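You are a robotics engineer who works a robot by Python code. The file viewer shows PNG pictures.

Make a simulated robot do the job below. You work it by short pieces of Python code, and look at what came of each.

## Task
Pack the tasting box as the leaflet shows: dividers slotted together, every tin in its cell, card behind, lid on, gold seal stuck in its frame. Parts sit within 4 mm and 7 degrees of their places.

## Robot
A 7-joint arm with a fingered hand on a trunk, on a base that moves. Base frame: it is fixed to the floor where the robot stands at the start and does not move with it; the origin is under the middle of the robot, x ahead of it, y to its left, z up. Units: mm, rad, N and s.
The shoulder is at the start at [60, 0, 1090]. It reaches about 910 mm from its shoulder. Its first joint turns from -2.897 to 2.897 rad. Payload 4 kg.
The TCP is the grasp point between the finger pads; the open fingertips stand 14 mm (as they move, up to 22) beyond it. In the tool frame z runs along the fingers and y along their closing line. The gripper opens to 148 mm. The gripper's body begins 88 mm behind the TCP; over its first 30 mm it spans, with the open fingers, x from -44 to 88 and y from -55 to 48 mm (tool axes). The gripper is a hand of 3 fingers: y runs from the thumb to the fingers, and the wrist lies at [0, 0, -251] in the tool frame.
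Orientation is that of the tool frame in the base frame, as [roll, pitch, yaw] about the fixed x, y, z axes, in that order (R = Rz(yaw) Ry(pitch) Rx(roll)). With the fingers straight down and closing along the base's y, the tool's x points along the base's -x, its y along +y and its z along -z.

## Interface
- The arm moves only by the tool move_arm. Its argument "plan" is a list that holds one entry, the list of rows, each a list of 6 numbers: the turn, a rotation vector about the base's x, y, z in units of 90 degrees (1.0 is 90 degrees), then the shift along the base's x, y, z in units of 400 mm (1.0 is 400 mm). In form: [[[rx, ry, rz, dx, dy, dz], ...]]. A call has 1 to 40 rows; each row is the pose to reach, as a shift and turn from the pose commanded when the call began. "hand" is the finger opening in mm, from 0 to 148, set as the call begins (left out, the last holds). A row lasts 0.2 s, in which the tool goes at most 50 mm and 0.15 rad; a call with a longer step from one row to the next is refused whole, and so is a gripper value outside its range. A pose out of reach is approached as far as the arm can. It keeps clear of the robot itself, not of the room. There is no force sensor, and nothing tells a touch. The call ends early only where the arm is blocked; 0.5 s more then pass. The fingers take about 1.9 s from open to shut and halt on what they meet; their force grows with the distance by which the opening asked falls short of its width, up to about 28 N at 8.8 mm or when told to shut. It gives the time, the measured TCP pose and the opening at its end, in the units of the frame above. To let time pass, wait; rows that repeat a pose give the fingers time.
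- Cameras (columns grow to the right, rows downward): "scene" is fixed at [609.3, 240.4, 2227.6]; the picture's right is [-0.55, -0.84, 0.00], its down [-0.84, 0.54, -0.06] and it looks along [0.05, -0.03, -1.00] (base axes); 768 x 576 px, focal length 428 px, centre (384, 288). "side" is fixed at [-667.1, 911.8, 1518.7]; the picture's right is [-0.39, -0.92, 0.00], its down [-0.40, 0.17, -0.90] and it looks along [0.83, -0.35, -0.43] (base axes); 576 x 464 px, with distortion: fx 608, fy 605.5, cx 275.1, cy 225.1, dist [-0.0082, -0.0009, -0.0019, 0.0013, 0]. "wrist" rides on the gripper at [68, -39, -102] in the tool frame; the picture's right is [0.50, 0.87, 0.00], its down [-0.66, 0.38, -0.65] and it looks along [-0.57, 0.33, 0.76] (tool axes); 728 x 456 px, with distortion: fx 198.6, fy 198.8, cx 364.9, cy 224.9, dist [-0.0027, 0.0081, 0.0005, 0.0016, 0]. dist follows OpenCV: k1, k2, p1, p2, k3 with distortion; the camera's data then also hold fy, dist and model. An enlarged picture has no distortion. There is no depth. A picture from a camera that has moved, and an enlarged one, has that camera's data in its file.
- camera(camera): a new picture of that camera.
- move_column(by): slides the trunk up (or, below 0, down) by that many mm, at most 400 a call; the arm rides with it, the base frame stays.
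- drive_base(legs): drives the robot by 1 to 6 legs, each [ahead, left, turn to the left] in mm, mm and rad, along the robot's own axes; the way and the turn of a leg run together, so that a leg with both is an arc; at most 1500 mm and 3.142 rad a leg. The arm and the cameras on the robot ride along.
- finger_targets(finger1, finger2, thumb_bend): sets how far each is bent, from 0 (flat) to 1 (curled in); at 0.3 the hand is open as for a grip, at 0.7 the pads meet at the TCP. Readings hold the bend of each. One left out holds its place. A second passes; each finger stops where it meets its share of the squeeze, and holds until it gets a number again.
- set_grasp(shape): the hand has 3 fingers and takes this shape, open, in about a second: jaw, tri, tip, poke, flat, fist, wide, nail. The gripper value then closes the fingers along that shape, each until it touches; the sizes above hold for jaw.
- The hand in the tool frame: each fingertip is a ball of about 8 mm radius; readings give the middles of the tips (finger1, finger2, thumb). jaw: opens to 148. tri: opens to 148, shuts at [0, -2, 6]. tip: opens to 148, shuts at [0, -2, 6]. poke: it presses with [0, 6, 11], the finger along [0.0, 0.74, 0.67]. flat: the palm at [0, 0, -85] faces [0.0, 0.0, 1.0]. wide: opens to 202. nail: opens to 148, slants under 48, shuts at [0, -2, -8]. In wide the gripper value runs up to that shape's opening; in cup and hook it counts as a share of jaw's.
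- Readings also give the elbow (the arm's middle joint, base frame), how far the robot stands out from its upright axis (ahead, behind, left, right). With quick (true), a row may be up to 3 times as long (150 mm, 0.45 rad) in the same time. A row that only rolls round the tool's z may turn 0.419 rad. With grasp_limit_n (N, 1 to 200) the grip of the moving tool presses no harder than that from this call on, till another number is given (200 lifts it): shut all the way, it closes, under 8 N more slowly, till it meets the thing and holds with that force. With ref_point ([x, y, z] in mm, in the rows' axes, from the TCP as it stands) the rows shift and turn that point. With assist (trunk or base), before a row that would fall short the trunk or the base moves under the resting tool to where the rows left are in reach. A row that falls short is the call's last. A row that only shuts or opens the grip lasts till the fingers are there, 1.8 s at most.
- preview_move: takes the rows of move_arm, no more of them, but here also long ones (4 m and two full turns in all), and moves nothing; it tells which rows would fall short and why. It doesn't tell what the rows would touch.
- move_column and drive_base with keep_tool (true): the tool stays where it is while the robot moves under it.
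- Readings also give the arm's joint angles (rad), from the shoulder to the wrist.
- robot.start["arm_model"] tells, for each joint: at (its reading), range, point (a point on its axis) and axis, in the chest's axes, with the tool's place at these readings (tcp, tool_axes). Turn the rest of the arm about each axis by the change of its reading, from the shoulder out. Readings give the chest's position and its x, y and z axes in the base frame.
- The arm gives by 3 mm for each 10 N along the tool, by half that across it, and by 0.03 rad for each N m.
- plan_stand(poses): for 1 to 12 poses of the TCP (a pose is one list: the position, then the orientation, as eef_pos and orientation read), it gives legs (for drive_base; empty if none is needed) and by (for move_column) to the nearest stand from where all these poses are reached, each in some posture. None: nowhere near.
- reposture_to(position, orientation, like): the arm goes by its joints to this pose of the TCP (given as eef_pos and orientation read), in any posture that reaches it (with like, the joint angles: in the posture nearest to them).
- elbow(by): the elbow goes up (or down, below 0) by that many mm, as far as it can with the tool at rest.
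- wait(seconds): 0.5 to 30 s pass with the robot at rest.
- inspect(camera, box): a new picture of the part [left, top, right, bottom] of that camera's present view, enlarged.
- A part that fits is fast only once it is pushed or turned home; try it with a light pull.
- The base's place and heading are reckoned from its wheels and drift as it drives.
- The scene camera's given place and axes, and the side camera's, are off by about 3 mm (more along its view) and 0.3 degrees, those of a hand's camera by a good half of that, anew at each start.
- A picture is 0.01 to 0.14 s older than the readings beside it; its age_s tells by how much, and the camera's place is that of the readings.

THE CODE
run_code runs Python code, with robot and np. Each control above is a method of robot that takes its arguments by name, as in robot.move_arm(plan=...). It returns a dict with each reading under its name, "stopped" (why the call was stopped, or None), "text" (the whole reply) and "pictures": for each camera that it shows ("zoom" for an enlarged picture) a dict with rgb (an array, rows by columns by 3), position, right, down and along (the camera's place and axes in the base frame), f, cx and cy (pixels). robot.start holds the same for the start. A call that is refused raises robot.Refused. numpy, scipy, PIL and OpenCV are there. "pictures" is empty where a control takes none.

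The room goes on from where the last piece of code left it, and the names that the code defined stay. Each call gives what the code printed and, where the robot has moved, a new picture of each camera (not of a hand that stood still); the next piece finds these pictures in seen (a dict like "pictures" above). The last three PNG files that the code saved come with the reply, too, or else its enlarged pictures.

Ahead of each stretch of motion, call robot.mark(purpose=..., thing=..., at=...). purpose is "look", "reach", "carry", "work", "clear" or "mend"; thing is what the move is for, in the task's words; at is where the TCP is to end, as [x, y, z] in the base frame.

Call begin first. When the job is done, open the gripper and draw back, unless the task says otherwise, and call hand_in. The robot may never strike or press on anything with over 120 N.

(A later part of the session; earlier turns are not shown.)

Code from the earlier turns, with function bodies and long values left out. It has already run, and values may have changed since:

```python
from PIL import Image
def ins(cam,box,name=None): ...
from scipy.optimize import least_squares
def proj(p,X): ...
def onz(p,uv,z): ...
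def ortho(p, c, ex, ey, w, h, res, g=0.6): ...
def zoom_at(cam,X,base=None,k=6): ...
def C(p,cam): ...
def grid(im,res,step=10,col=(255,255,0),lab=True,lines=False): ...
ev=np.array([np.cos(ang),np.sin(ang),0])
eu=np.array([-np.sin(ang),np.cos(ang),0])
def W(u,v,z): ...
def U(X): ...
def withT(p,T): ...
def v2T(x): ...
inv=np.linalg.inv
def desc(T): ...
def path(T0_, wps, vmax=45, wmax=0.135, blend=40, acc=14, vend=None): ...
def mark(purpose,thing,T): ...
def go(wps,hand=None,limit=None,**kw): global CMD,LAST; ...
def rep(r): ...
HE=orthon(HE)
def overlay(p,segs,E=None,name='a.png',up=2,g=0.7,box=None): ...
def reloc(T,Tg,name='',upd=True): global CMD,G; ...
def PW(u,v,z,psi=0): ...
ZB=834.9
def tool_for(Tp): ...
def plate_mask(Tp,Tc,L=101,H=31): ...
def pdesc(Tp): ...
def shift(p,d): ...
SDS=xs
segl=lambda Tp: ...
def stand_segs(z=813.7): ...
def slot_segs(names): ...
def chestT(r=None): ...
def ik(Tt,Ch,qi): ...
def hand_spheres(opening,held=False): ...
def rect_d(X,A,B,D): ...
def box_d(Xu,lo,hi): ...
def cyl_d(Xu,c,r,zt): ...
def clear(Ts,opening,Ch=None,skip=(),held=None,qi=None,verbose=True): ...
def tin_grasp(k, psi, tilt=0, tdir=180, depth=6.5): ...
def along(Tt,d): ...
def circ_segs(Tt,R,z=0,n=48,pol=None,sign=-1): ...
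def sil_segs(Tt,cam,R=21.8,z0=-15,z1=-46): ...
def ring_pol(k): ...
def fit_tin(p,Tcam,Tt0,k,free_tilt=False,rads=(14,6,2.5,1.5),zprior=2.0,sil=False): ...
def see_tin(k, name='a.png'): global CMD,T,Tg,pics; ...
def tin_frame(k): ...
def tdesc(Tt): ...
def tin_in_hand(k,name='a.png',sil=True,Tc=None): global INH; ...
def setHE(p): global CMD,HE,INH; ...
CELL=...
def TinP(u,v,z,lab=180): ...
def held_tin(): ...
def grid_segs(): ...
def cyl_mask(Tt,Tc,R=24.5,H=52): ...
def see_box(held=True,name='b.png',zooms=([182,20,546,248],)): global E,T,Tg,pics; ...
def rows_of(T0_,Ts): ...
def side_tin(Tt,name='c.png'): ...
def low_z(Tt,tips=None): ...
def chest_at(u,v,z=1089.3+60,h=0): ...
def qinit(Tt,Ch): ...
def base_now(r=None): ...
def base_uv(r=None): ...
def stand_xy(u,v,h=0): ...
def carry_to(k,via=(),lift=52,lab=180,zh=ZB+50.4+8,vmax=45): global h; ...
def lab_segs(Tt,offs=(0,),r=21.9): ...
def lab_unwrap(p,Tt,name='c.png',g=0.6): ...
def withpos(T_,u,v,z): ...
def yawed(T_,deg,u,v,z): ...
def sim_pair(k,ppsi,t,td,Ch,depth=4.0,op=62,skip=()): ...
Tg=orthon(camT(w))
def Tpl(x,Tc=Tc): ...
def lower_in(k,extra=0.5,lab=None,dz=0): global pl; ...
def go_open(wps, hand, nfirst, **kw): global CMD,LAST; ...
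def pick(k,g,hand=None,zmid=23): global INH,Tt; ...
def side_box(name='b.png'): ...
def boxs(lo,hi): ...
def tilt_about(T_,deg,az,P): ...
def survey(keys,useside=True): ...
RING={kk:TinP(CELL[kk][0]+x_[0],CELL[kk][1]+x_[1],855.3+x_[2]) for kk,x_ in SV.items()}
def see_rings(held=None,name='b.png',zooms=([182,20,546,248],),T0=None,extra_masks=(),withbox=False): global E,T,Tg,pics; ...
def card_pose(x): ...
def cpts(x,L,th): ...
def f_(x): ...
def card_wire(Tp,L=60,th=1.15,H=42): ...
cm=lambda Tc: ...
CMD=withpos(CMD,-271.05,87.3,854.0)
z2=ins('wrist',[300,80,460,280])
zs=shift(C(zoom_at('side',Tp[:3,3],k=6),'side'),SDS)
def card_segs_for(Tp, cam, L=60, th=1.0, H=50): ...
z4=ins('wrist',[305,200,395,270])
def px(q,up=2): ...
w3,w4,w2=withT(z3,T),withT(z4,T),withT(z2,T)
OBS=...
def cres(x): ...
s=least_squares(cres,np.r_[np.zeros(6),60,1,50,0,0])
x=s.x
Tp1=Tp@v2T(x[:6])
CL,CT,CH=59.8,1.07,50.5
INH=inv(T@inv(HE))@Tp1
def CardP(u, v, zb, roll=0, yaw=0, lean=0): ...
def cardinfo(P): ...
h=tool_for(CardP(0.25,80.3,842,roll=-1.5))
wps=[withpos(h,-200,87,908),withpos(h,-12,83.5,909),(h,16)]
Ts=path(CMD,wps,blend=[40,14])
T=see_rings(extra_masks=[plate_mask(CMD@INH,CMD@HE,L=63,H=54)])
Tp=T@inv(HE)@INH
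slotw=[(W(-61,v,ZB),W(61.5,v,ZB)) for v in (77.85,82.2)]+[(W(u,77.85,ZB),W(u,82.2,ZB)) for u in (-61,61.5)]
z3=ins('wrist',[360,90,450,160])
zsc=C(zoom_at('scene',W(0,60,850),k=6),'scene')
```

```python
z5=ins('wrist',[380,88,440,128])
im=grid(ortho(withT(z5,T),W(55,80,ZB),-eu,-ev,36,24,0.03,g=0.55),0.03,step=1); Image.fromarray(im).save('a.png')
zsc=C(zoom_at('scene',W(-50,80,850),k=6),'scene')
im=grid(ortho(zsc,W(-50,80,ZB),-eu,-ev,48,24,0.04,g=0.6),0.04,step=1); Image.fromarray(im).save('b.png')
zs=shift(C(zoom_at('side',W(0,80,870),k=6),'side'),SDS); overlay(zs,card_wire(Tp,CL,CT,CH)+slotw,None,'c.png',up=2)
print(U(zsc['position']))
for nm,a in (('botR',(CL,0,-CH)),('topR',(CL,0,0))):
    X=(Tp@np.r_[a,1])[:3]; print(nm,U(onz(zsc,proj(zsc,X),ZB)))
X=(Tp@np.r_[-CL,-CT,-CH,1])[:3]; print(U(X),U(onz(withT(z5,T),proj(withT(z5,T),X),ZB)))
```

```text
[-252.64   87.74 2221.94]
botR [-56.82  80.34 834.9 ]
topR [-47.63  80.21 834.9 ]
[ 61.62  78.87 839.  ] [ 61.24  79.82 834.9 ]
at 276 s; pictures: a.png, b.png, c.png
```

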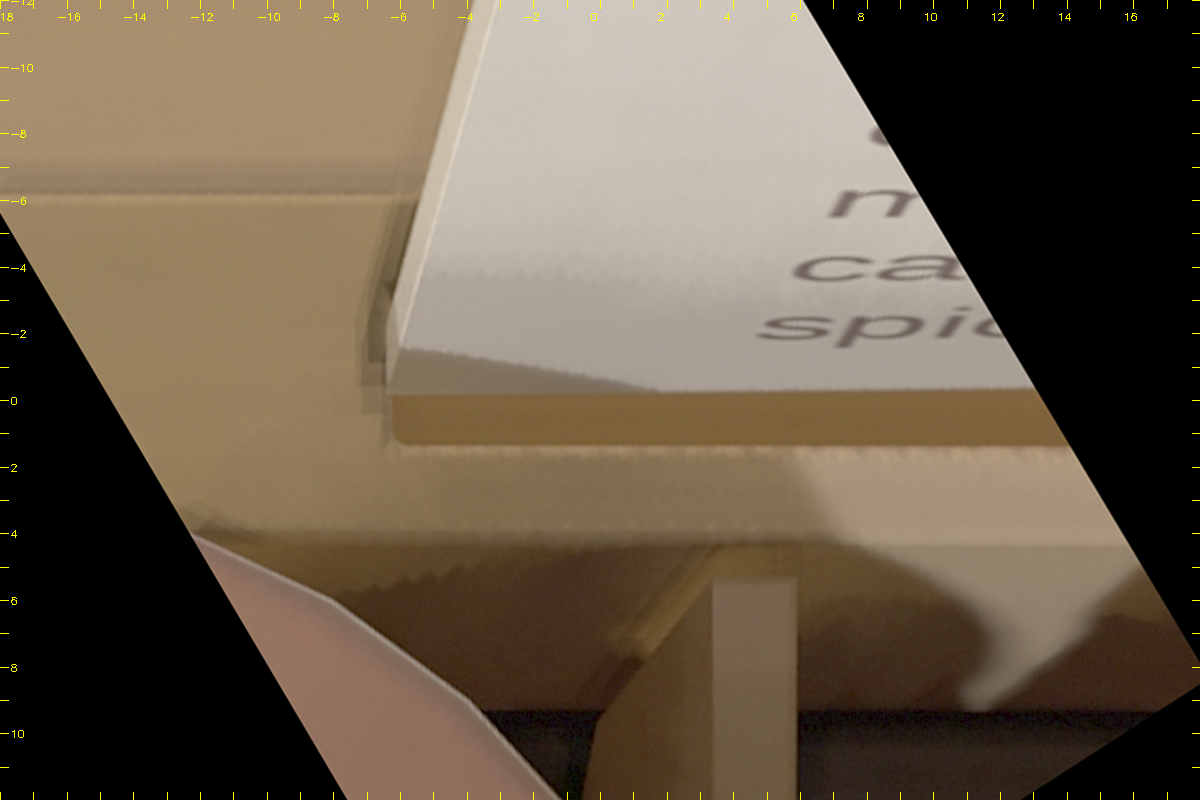

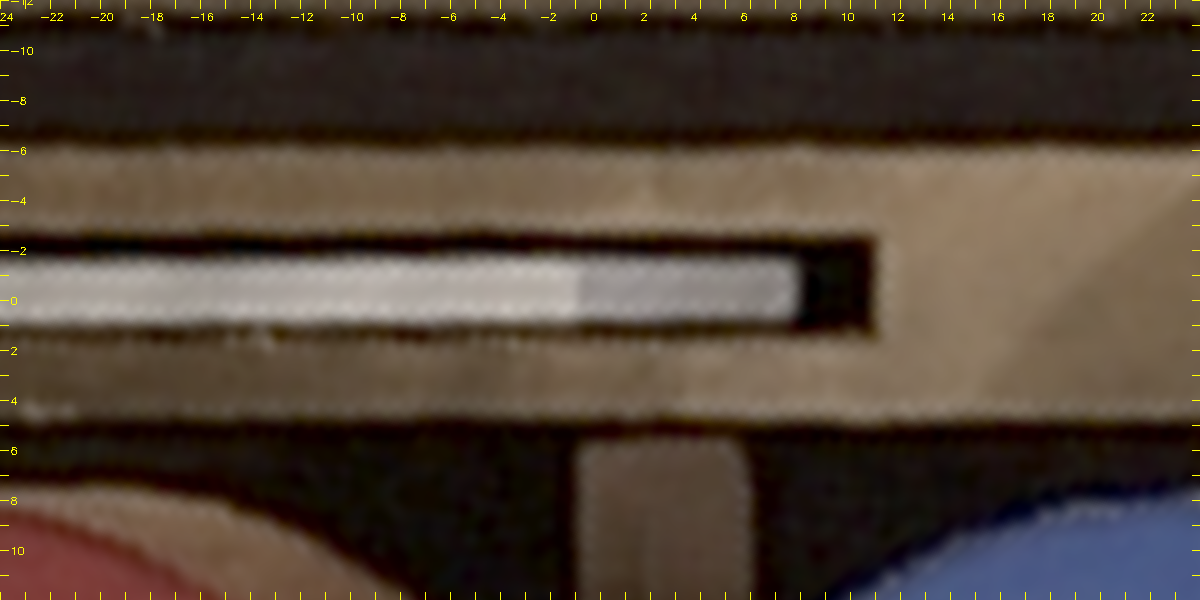

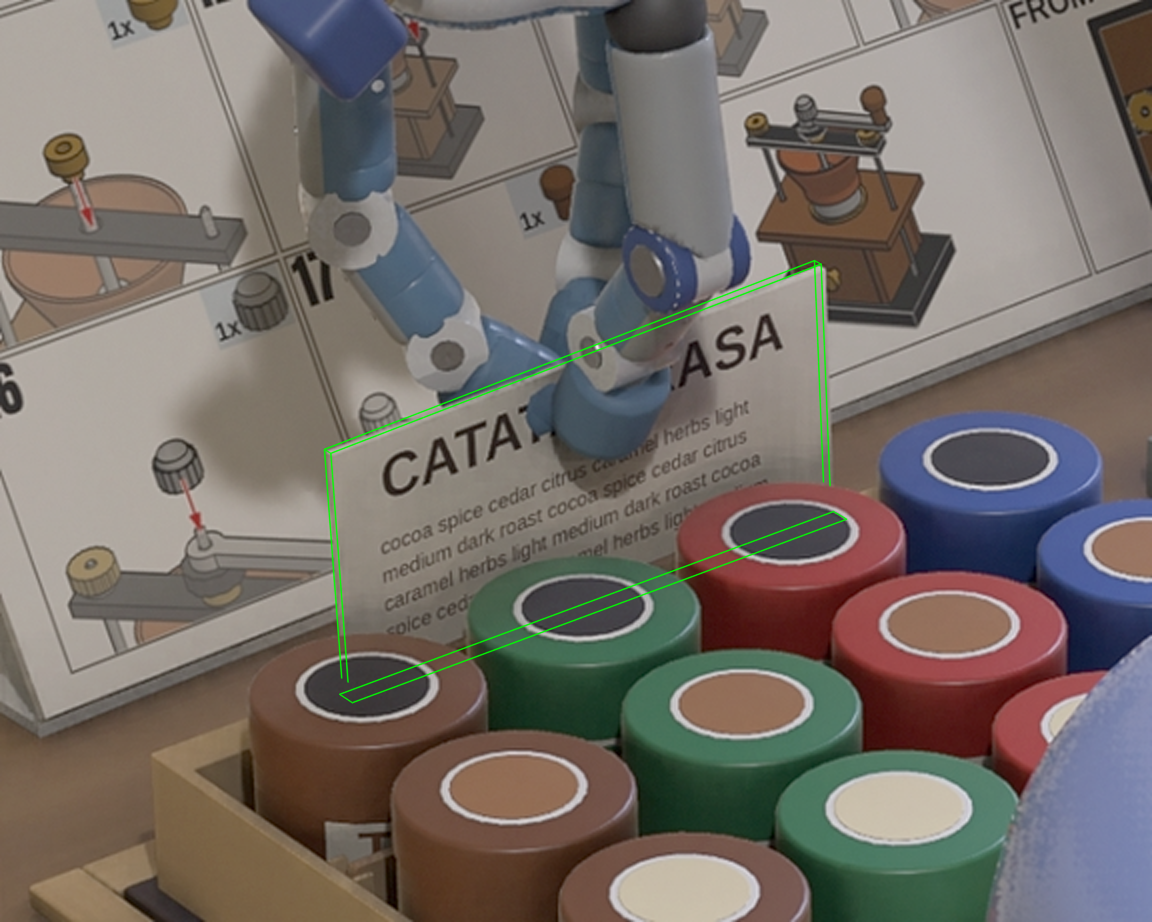

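```python
reloc(T,Tg,'card hover')
c0=U(CMD[:3,3])
w1=yawed(CMD,-0.15,c0[0]-2.0,c0[1]+0.3,c0[2]-1.8); w2=withpos(w1,c0[0]-2.0,c0[1]+0.3,c0[2]-6.5)
r=go([(w1,2.7),(w2,2.5)],blend=0.5)
def look_card():
    global Tp,T
    T=see_rings(extra_masks=[plate_mask(CMD@INH,CMD@HE,L=63,H=54)],name='c.png')
    Tp=T@inv(HE)@INH; cardinfo(Tp)
    z5=ins('wrist',[380,88,440,128])
    a=grid(ortho(withT(z5,T),W(55,80,ZB),-eu,-ev,36,18,0.03,g=0.55),0.03,step=1)
    zsc=C(zoom_at('scene',W(-50,80,850),k=6),'scene')
    b=grid(ortho(zsc,W(-50,80,ZB),-eu,-ev,48,18,0.04,g=0.6),0.04,step=1); Image.fromarray(np.vstack([a,b])).save('a.png')
    zs=shift(C(zoom_at('side',W(0,80,870),k=6),'side'),SDS); overlay(zs,card_wire(Tp,CL,CT,CH)+slotw,None,'b.png',up=2)
    z3=ins('wrist',[360,90,450,160]); overlay(withT(z3,T),card_wire(Tp,CL,CT,CH)+slotw,None,'c.png',up=2)
    for nm,a in (('botR',(CL,0,-CH)),('topR',(CL,0,0))):
        X=(Tp@np.r_[a,1])[:3]; print(nm,U(onz(zsc,proj(zsc,X),ZB)))
look_card()
```

```text
vision [  4.05  82.01 889.07   0.35   3.02  78.67] | minus cmd [ 1.95  0.   -1.05  0.21]
t 277.0 read [ -0.36  84.06 883.3    0.51   2.92  79.66] cmd [  2.05  82.31 882.57   0.2    3.02] open 1.1 tips [[5.0, 4.8, 5.3], [-6.4, 3.1, 5.2], [0.4, -8.2, 5.7]] q [-0.134, 0.646, -0.099, 1.977, 0.019, 0.534, 0.023] stop None
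edgefit n [672, 424] med 0.135
tool [  2.27  82.9  883.51   0.36   3.    79.11] minus cmd [0.21 0.59 0.94 0.16]
botL [ 59.85  80.85 833.45] botR [-59.68  81.31 837.38] topL [ 61.51  80.97 883.92] topR [-58.02  81.44 887.85] [-0.15 -1.88  0.22]
botR [-59.39  81.3  834.9 ]
topR [-50.35  81.18 834.9 ]
at 277 s; pictures: scene, wrist, side, a.png, b.png, c.png
```

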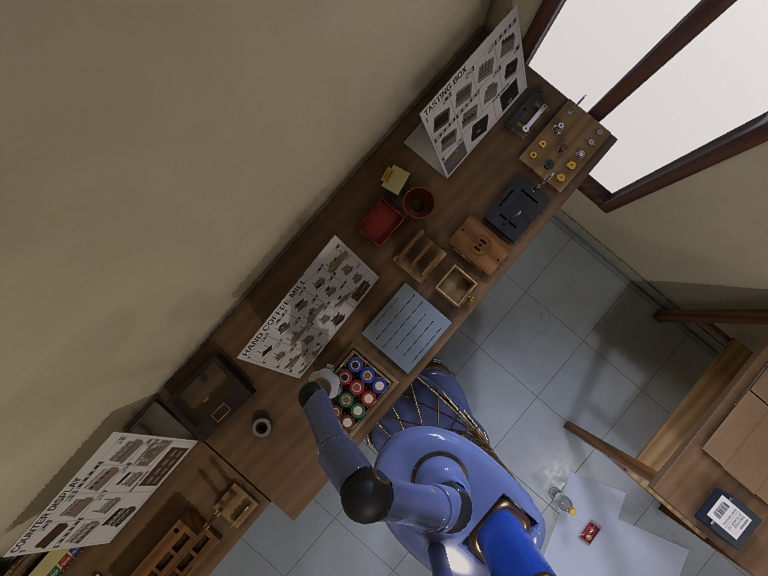

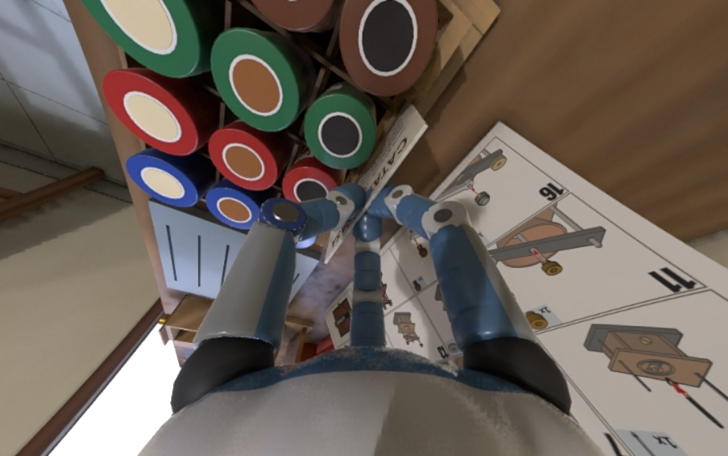

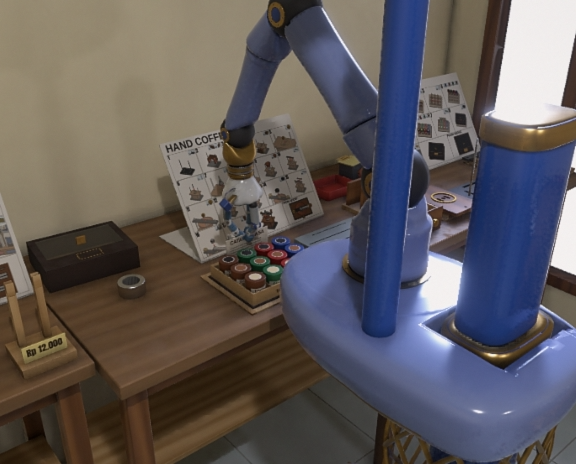

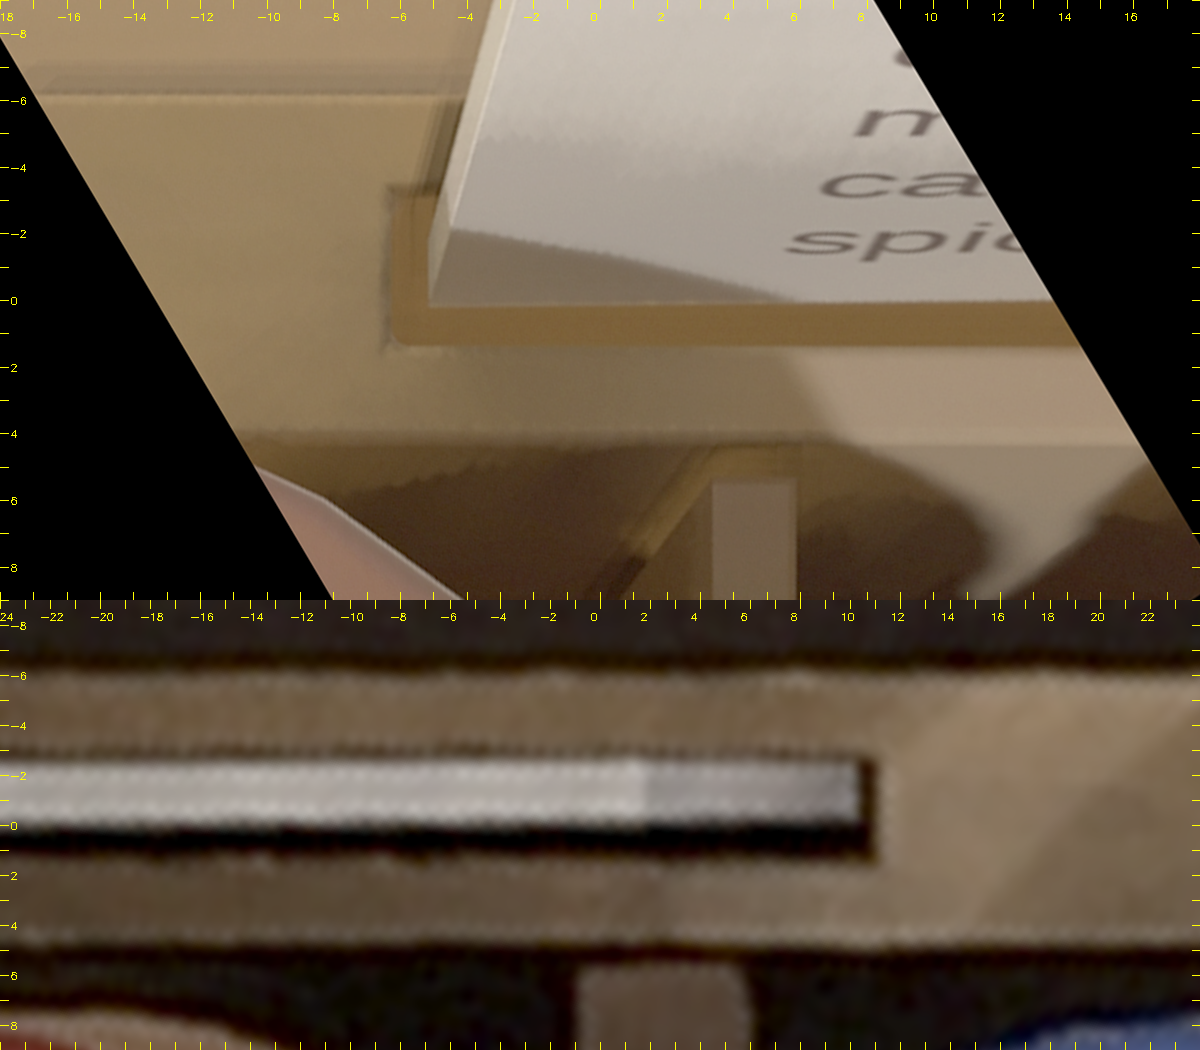

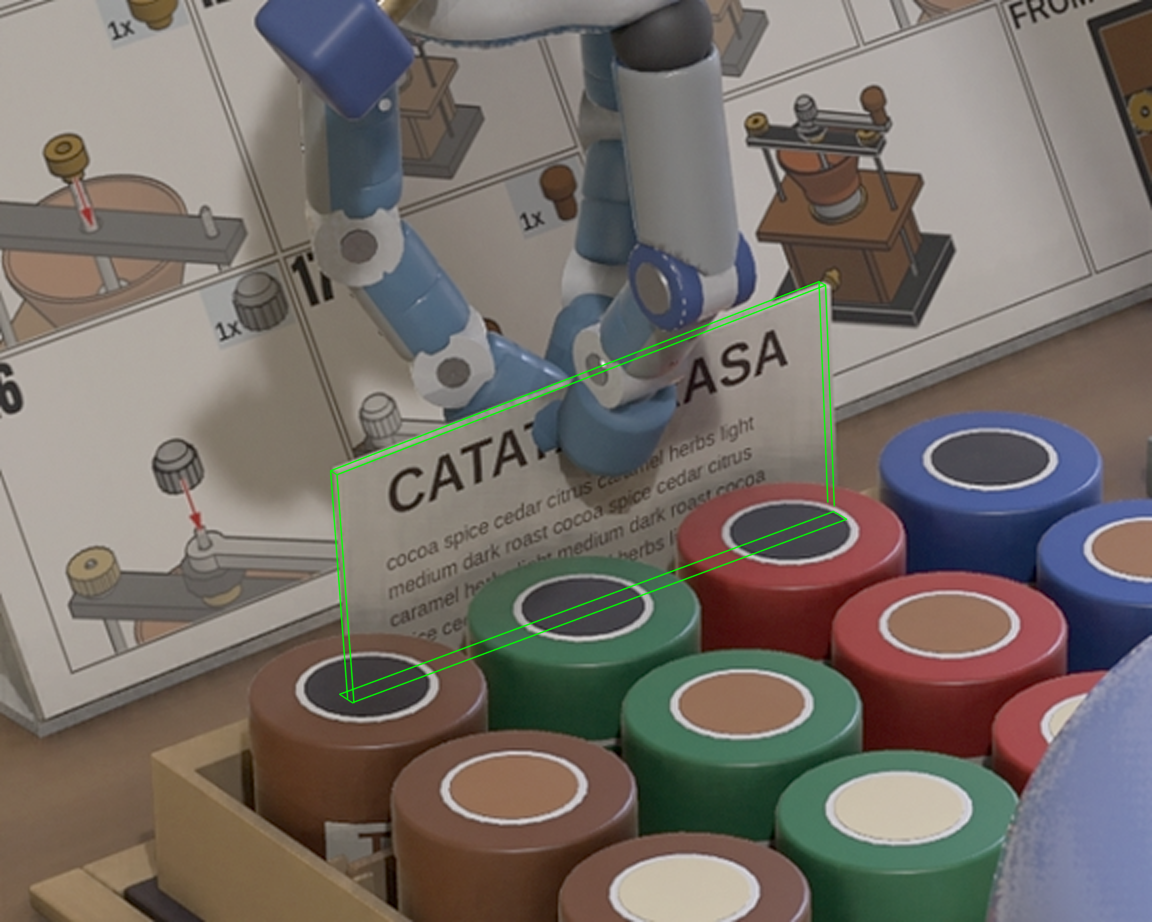

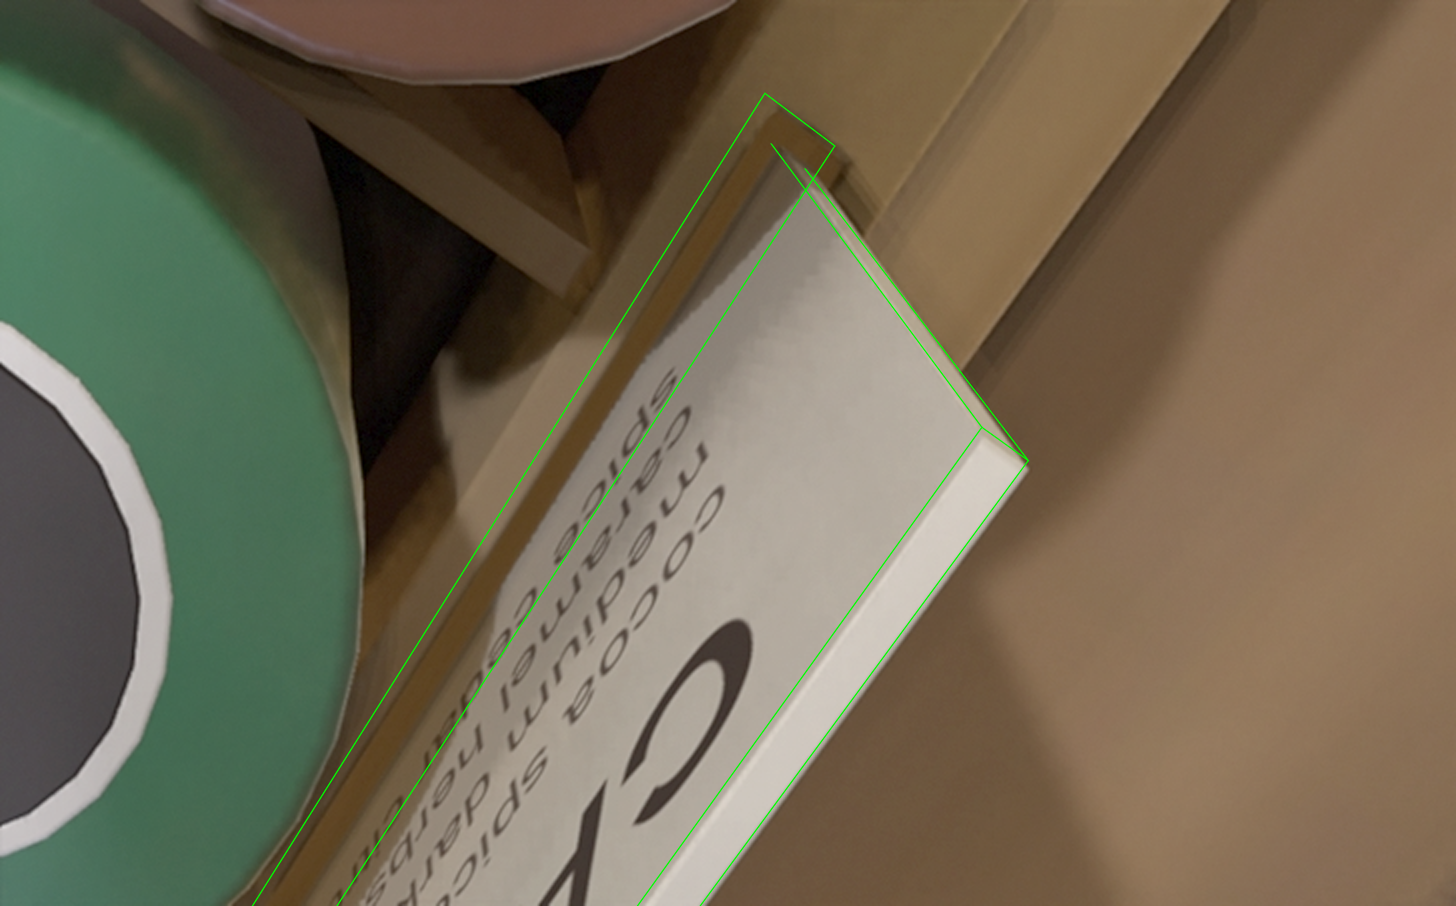

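```python
reloc(T,Tg,'card corner in')
P0=CMD@INH; bm=U((P0@[0,0,-CH,1])[:3]); print(bm)
for zb in (816,814,812,810):
    Tt=tool_for(CardP(bm[0]+0.4,bm[1]-0.5,zb,roll=0)); print(zb,desc(Tt)); clear([Tt],1)
```

```text
vision [  2.27  82.9  883.51   0.36   3.    79.11] | minus cmd [0.21 0.59 0.94 0.16]
[  0.08  81.08 835.41]
816 [  1.08  82.28 864.15   0.15   1.15  67.85]
ik err 0.0 q4 min 1.98 q7 0.05 0.05 [((-0.1, 0, 43), 'grD'), ((1.0, 0, 43), 'rdD'), ((12.0, 0, 14), 'box')]
814 [  1.08  82.28 862.15   0.15   1.15  67.85]
ik err 0.0 q4 min 1.98 q7 0.05 0.05 [((-1.0, 0, 43), 'grD'), ((0.1, 0, 43), 'rdD'), ((10.0, 0, 14), 'box')]
812 [  1.08  82.28 860.15   0.15   1.15  67.85]
ik err 0.0 q4 min 1.98 q7 0.05 0.05 [((-1.8, 0, 42), 'grD'), ((-0.6, 0, 42), 'rdD'), ((8.0, 0, 14), 'box'), ((29.9, 0, 37), 'grM')]
810 [  1.08  82.28 858.15   0.15   1.15  67.85]
ik err 0.0 q4 min 1.98 q7 0.05 0.05 [((-2.9, 0, 42), 'grD'), ((-1.5, 0, 42), 'rdD'), ((6.0, 0, 14), 'box'), ((28.6, 0, 37), 'grM'), ((29.5, 0, 37), 'rdM')]
at 277 s; pictures: none, as the robot has not moved
```

```python
uu,vv=bm[0]+0.45,bm[1]-0.5
w1=tool_for(CardP(uu,vv,833.8,roll=-1.6,yaw=0.1)); w2=tool_for(CardP(uu,vv,827,roll=-0.3,yaw=0.1)); w3=tool_for(CardP(uu,vv,814.5,roll=0,yaw=0.1))
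r=go([(w1,2),(w2,3.5),(w3,6)],blend=0.7)
look_card()
```

```text
t 278.6 read [ -0.91  81.92 861.24   0.01   1.23  69.22] cmd [  1.13  82.28 862.65   0.25   1.15] open 1.1 tips [[5.0, 4.8, 5.3], [-6.4, 3.1, 5.2], [0.4, -8.2, 5.7]] q [-0.084, 0.693, -0.063, 1.983, 0.045, 0.473, -0.016] stop None
edgefit n [633, 370] med 0.148
tool [  1.18  81.45 861.2    0.     1.23  75.43] minus cmd [ 0.05 -0.84 -1.45 -0.25]
botL [ 60.28  80.   812.92] botR [-59.32  79.7  813.18] topL [ 60.39  79.89 863.42] topR [-59.21  79.59 863.68] [ 0.13 -0.12 -0.14]
botR [-62.35  79.82 834.9 ]
topR [-55.16  79.41 834.9 ]
at 279 s; pictures: scene, wrist, side, a.png, b.png, c.png
```

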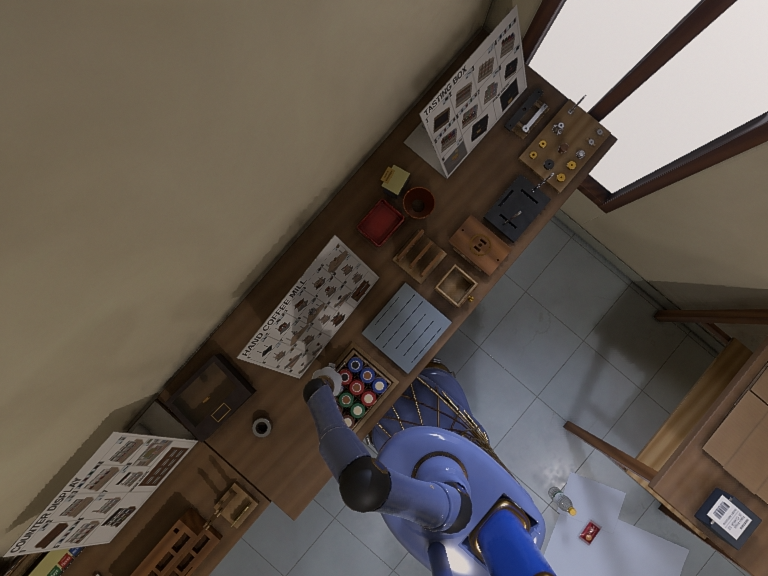

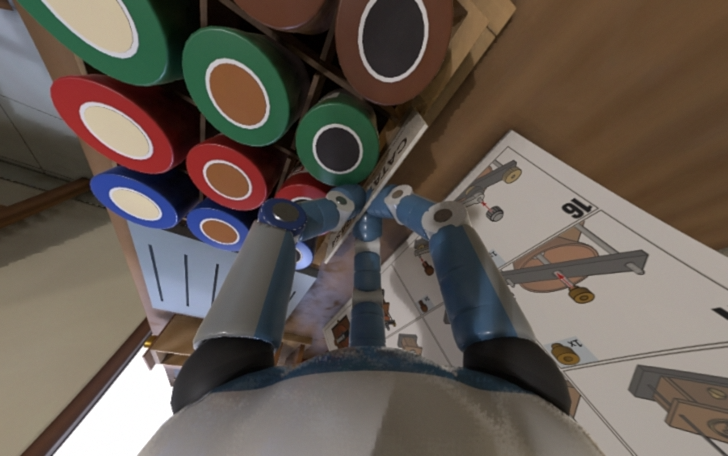

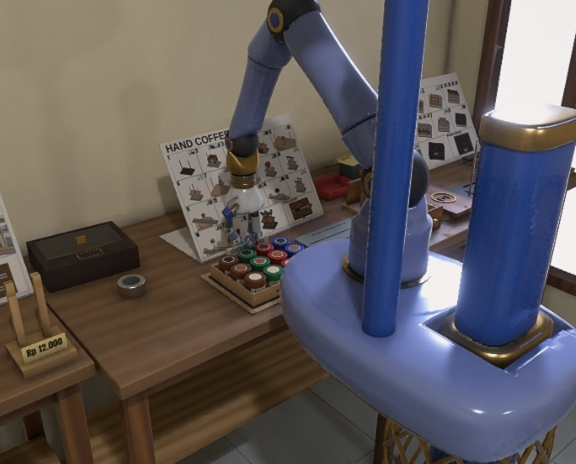

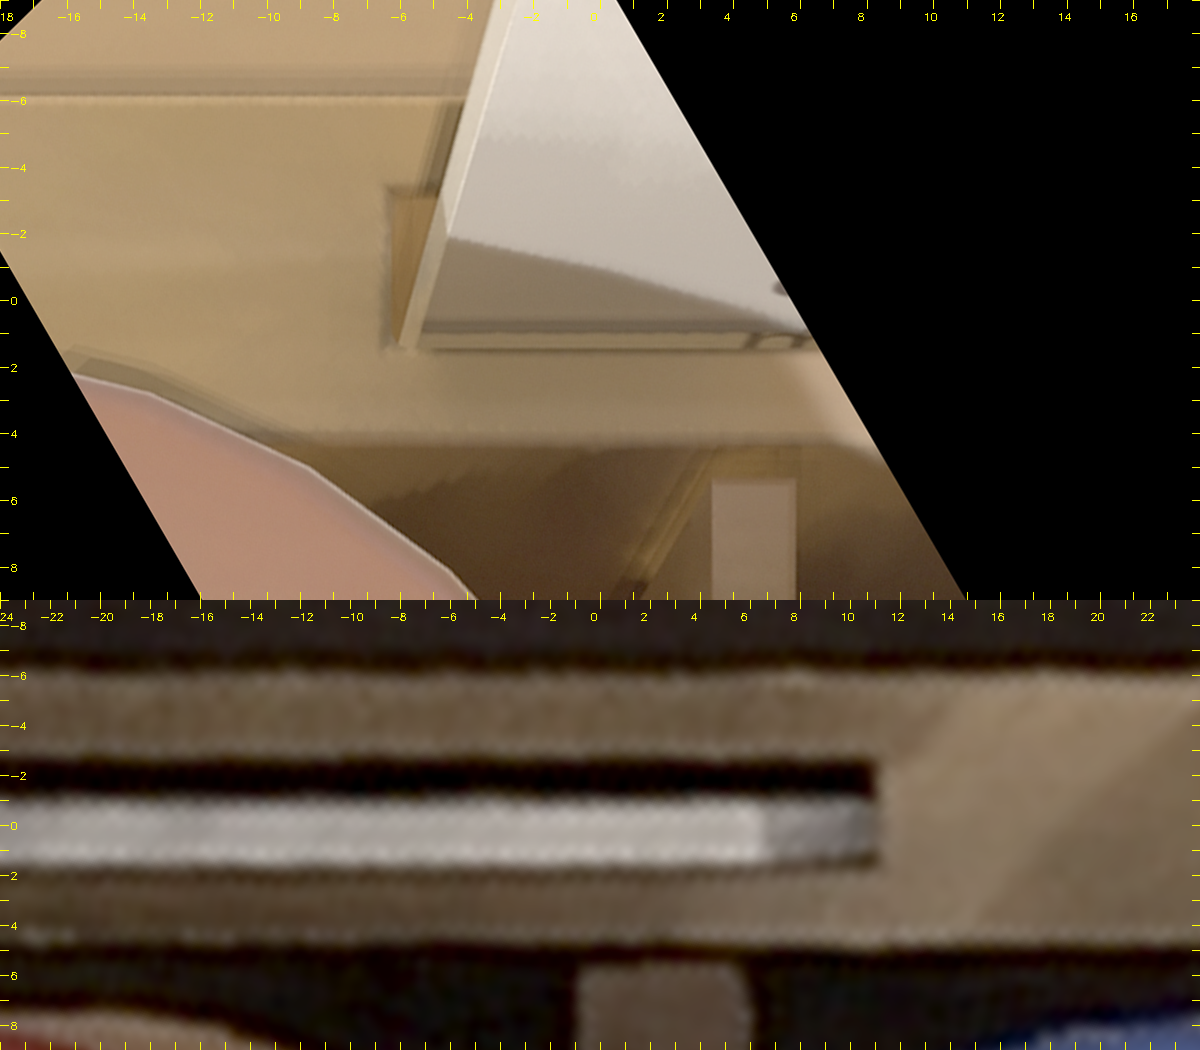

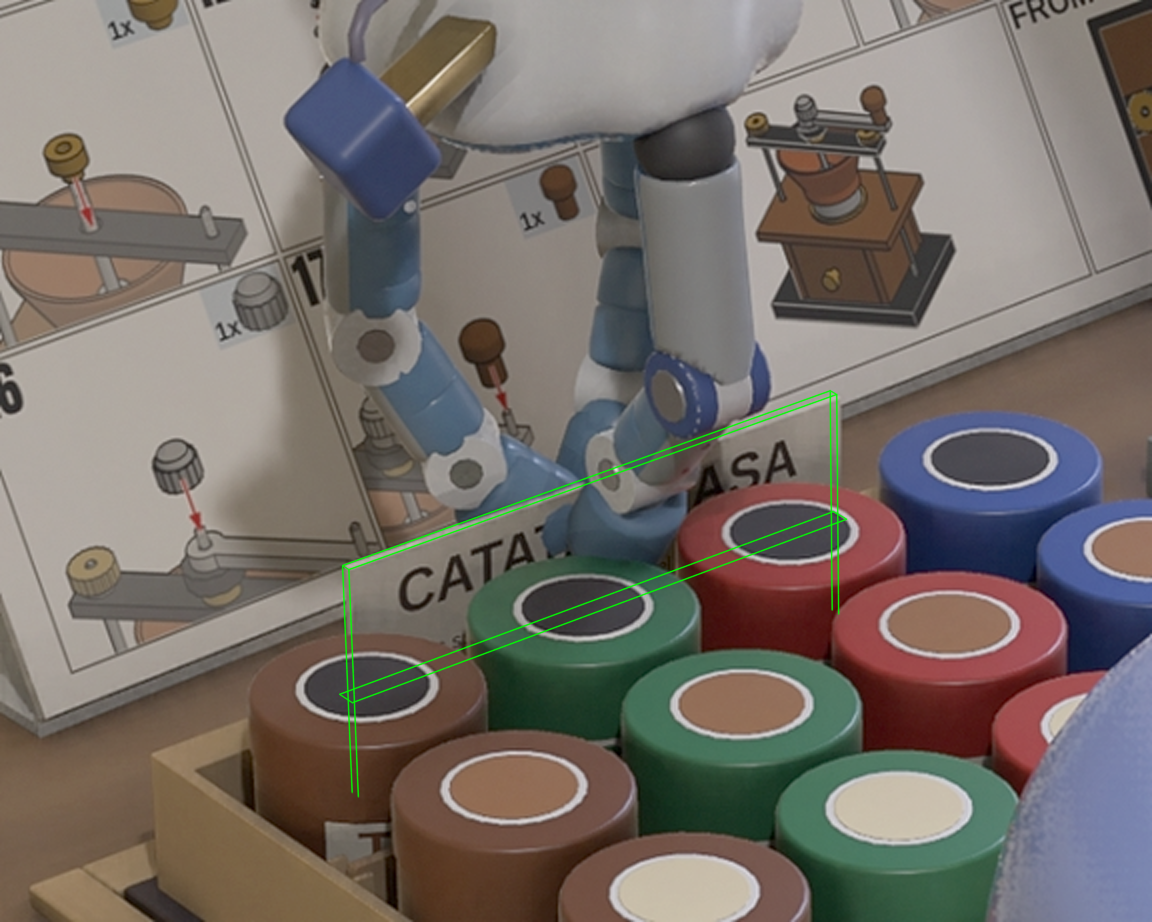

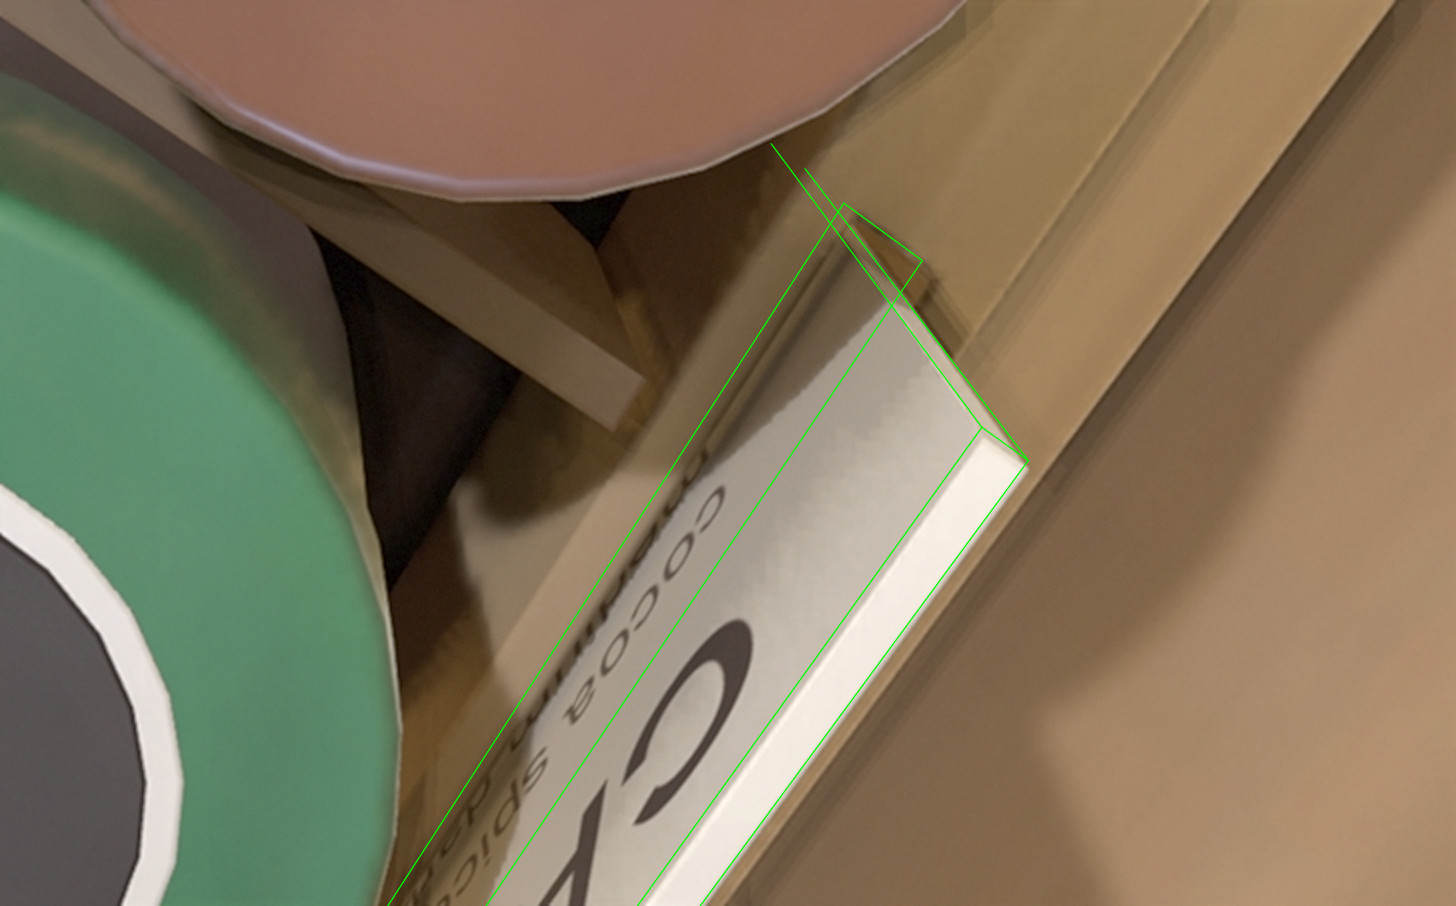

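```python
reloc(T,Tg,'card in'); 
mark('clear','card',withpos(CMD,1,82,900))
r=robot.finger_targets(finger1=0.65,finger2=0.65); LAST=r; rep(r); print(r['bend'])
CARD=CardP(0.1,80.4,805.3)
T=see_rings(extra_masks=[plate_mask(CARD,CMD@HE,L=63,H=54)],name='c.png')
zs=shift(C(zoom_at('side',W(0,80,870),k=6),'side'),SDS); overlay(zs,card_wire(CARD,CL,CT,20),None,'b.png',up=2)
z2=ins('wrist',[300,80,460,280]); overlay(withT(z2,T),card_wire(CARD,CL,CT,20),None,'a.png',up=2)
```

```text
vision [  1.18  81.45 861.2    0.     1.23  75.43] | minus cmd [ 0.05 -0.84 -1.45 -0.25]
t 279.9 read [  0.48  81.47 861.     0.01   1.23  69.22] cmd [  1.18  81.45 861.2    0.     1.23] open 10.5 tips [[21.0, 10.3, 7.4], [-20.3, 9.8, 6.4], [-0.1, -3.3, 2.8]] q [-0.084, 0.693, -0.063, 1.986, 0.045, 0.471, -0.016] stop None
[0.61, 0.62, 0.73]
edgefit n [644, 377] med 0.154
tool [  1.09  80.28 861.31  -0.02   1.22  75.38] minus cmd [-0.09 -1.17  0.11 -0.02]
at 280 s; pictures: scene, wrist, side, c.png, b.png, a.png
```

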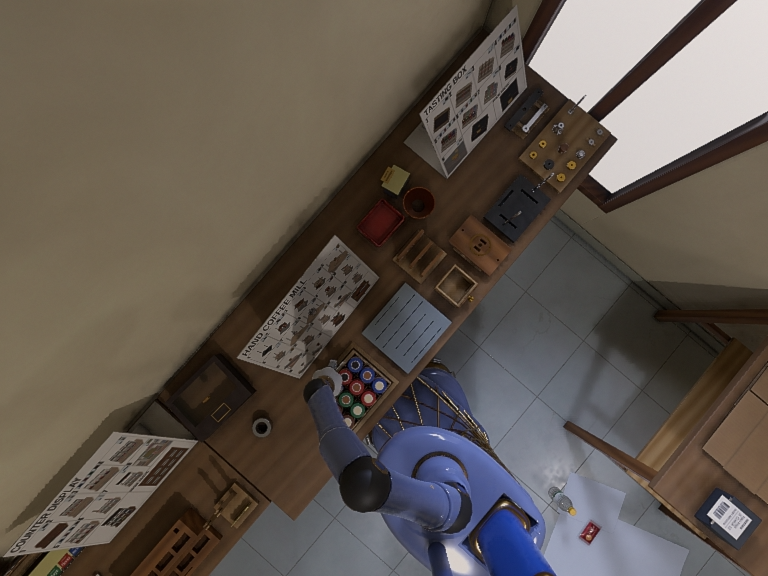

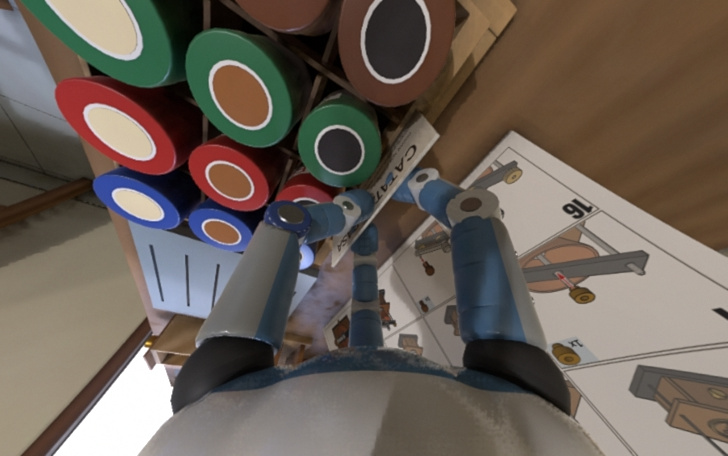

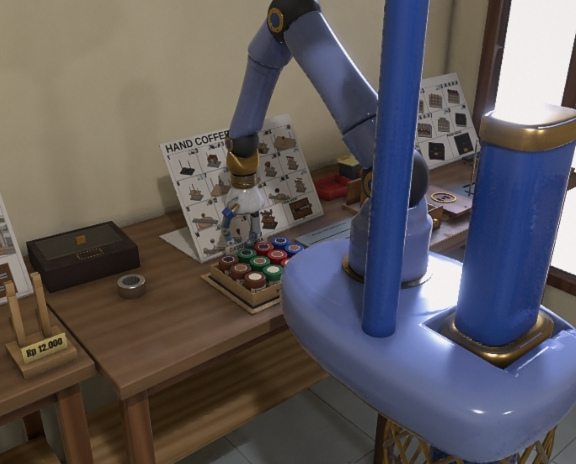

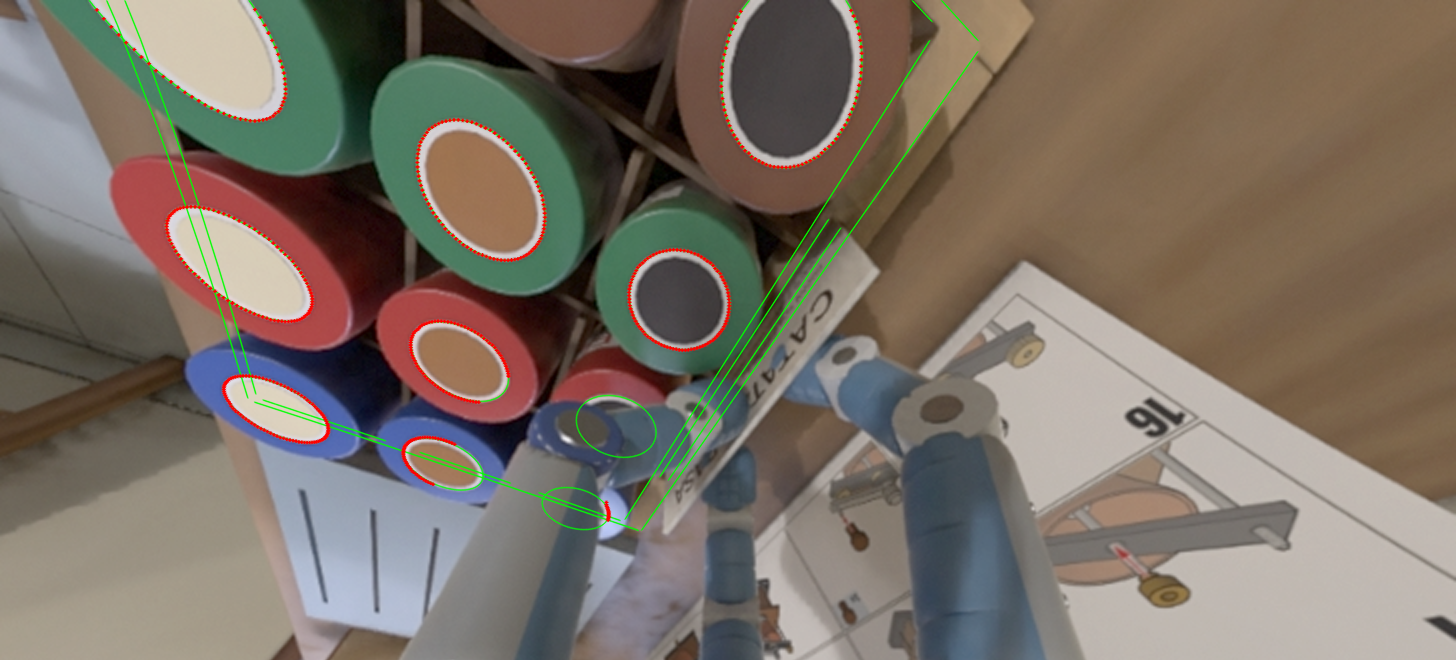

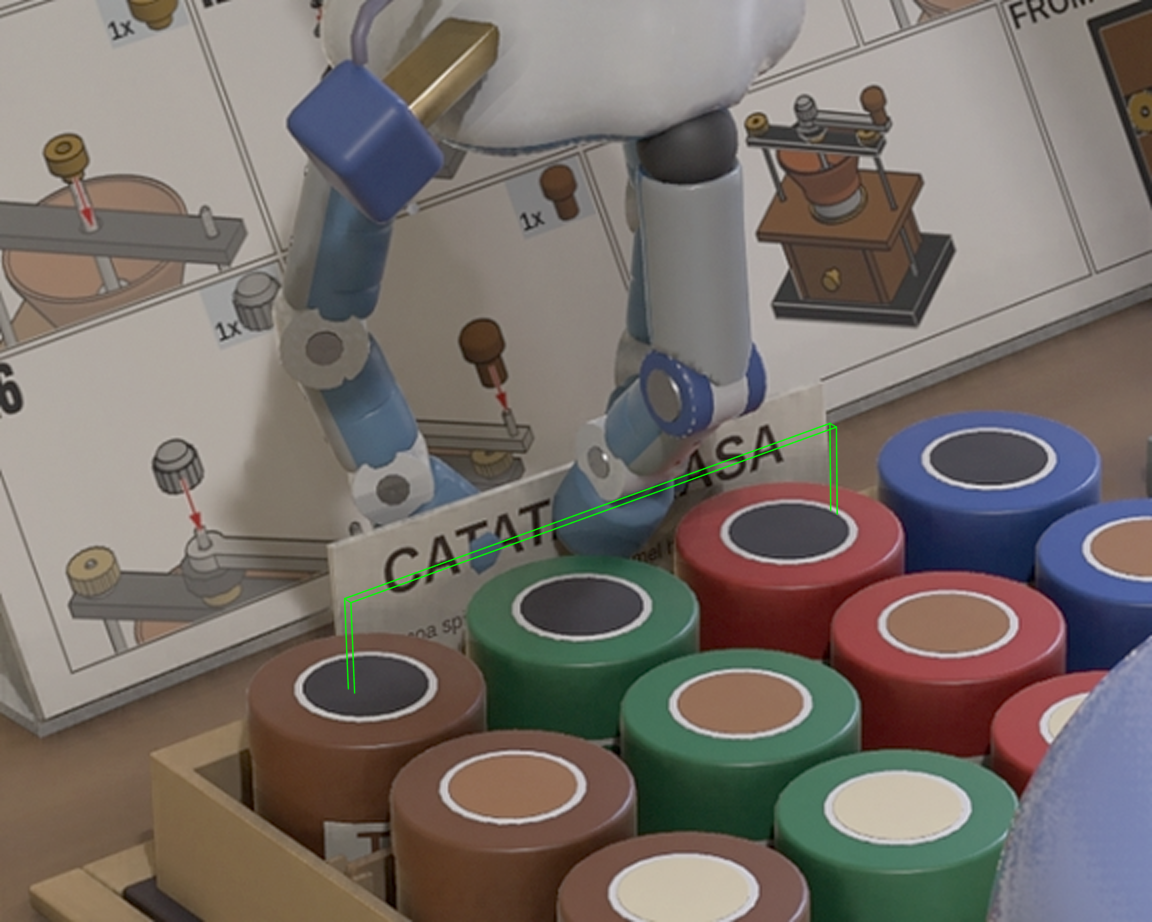

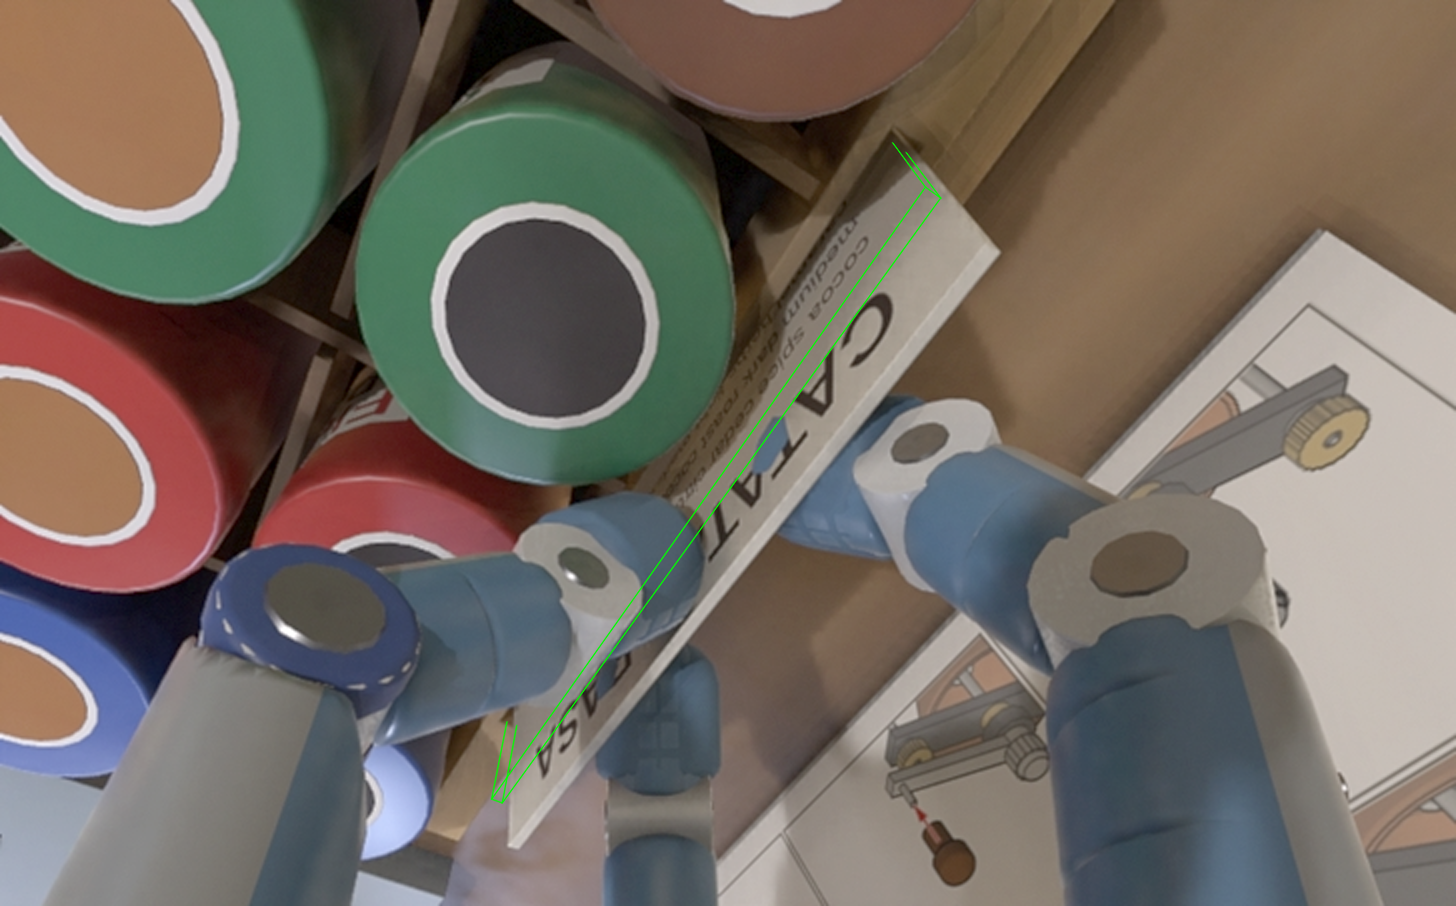

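```python
mark('clear','card',withpos(CMD,1,82,900))
r=robot.finger_targets(finger1=0.62,finger2=0.62,thumb_bend=0.682); LAST=r; rep(r); print(r['bend'])
T=see_rings(extra_masks=[plate_mask(CARD,CMD@HE,L=63,H=54)],name='c.png')
zs=shift(C(zoom_at('side',W(0,80,870),k=6),'side'),SDS); overlay(zs,card_wire(CARD,CL,CT,20),None,'b.png',up=2)
z2=ins('wrist',[300,80,460,280]); overlay(withT(z2,T),card_wire(CARD,CL,CT,20),None,'a.png',up=2)
```

```text
t 280.8 read [ -0.13  81.83 862.6    0.01   1.23  69.22] cmd [  1.18  81.45 861.2    0.     1.23] open 16.9 tips [[19.1, 11.3, 6.3], [-20.2, 11.5, 5.9], [0.2, -13.3, 5.8]] q [-0.086, 0.693, -0.063, 1.984, 0.045, 0.473, -0.016] stop None
[0.61, 0.62, 0.68]
edgefit n [584, 300] med 0.178
tool [  1.19  81.28 861.5   -0.01   1.22  78.09] minus cmd [ 0.01 -0.17  0.3  -0.01]
at 281 s; pictures: scene, wrist, side, c.png, b.png, a.png
```

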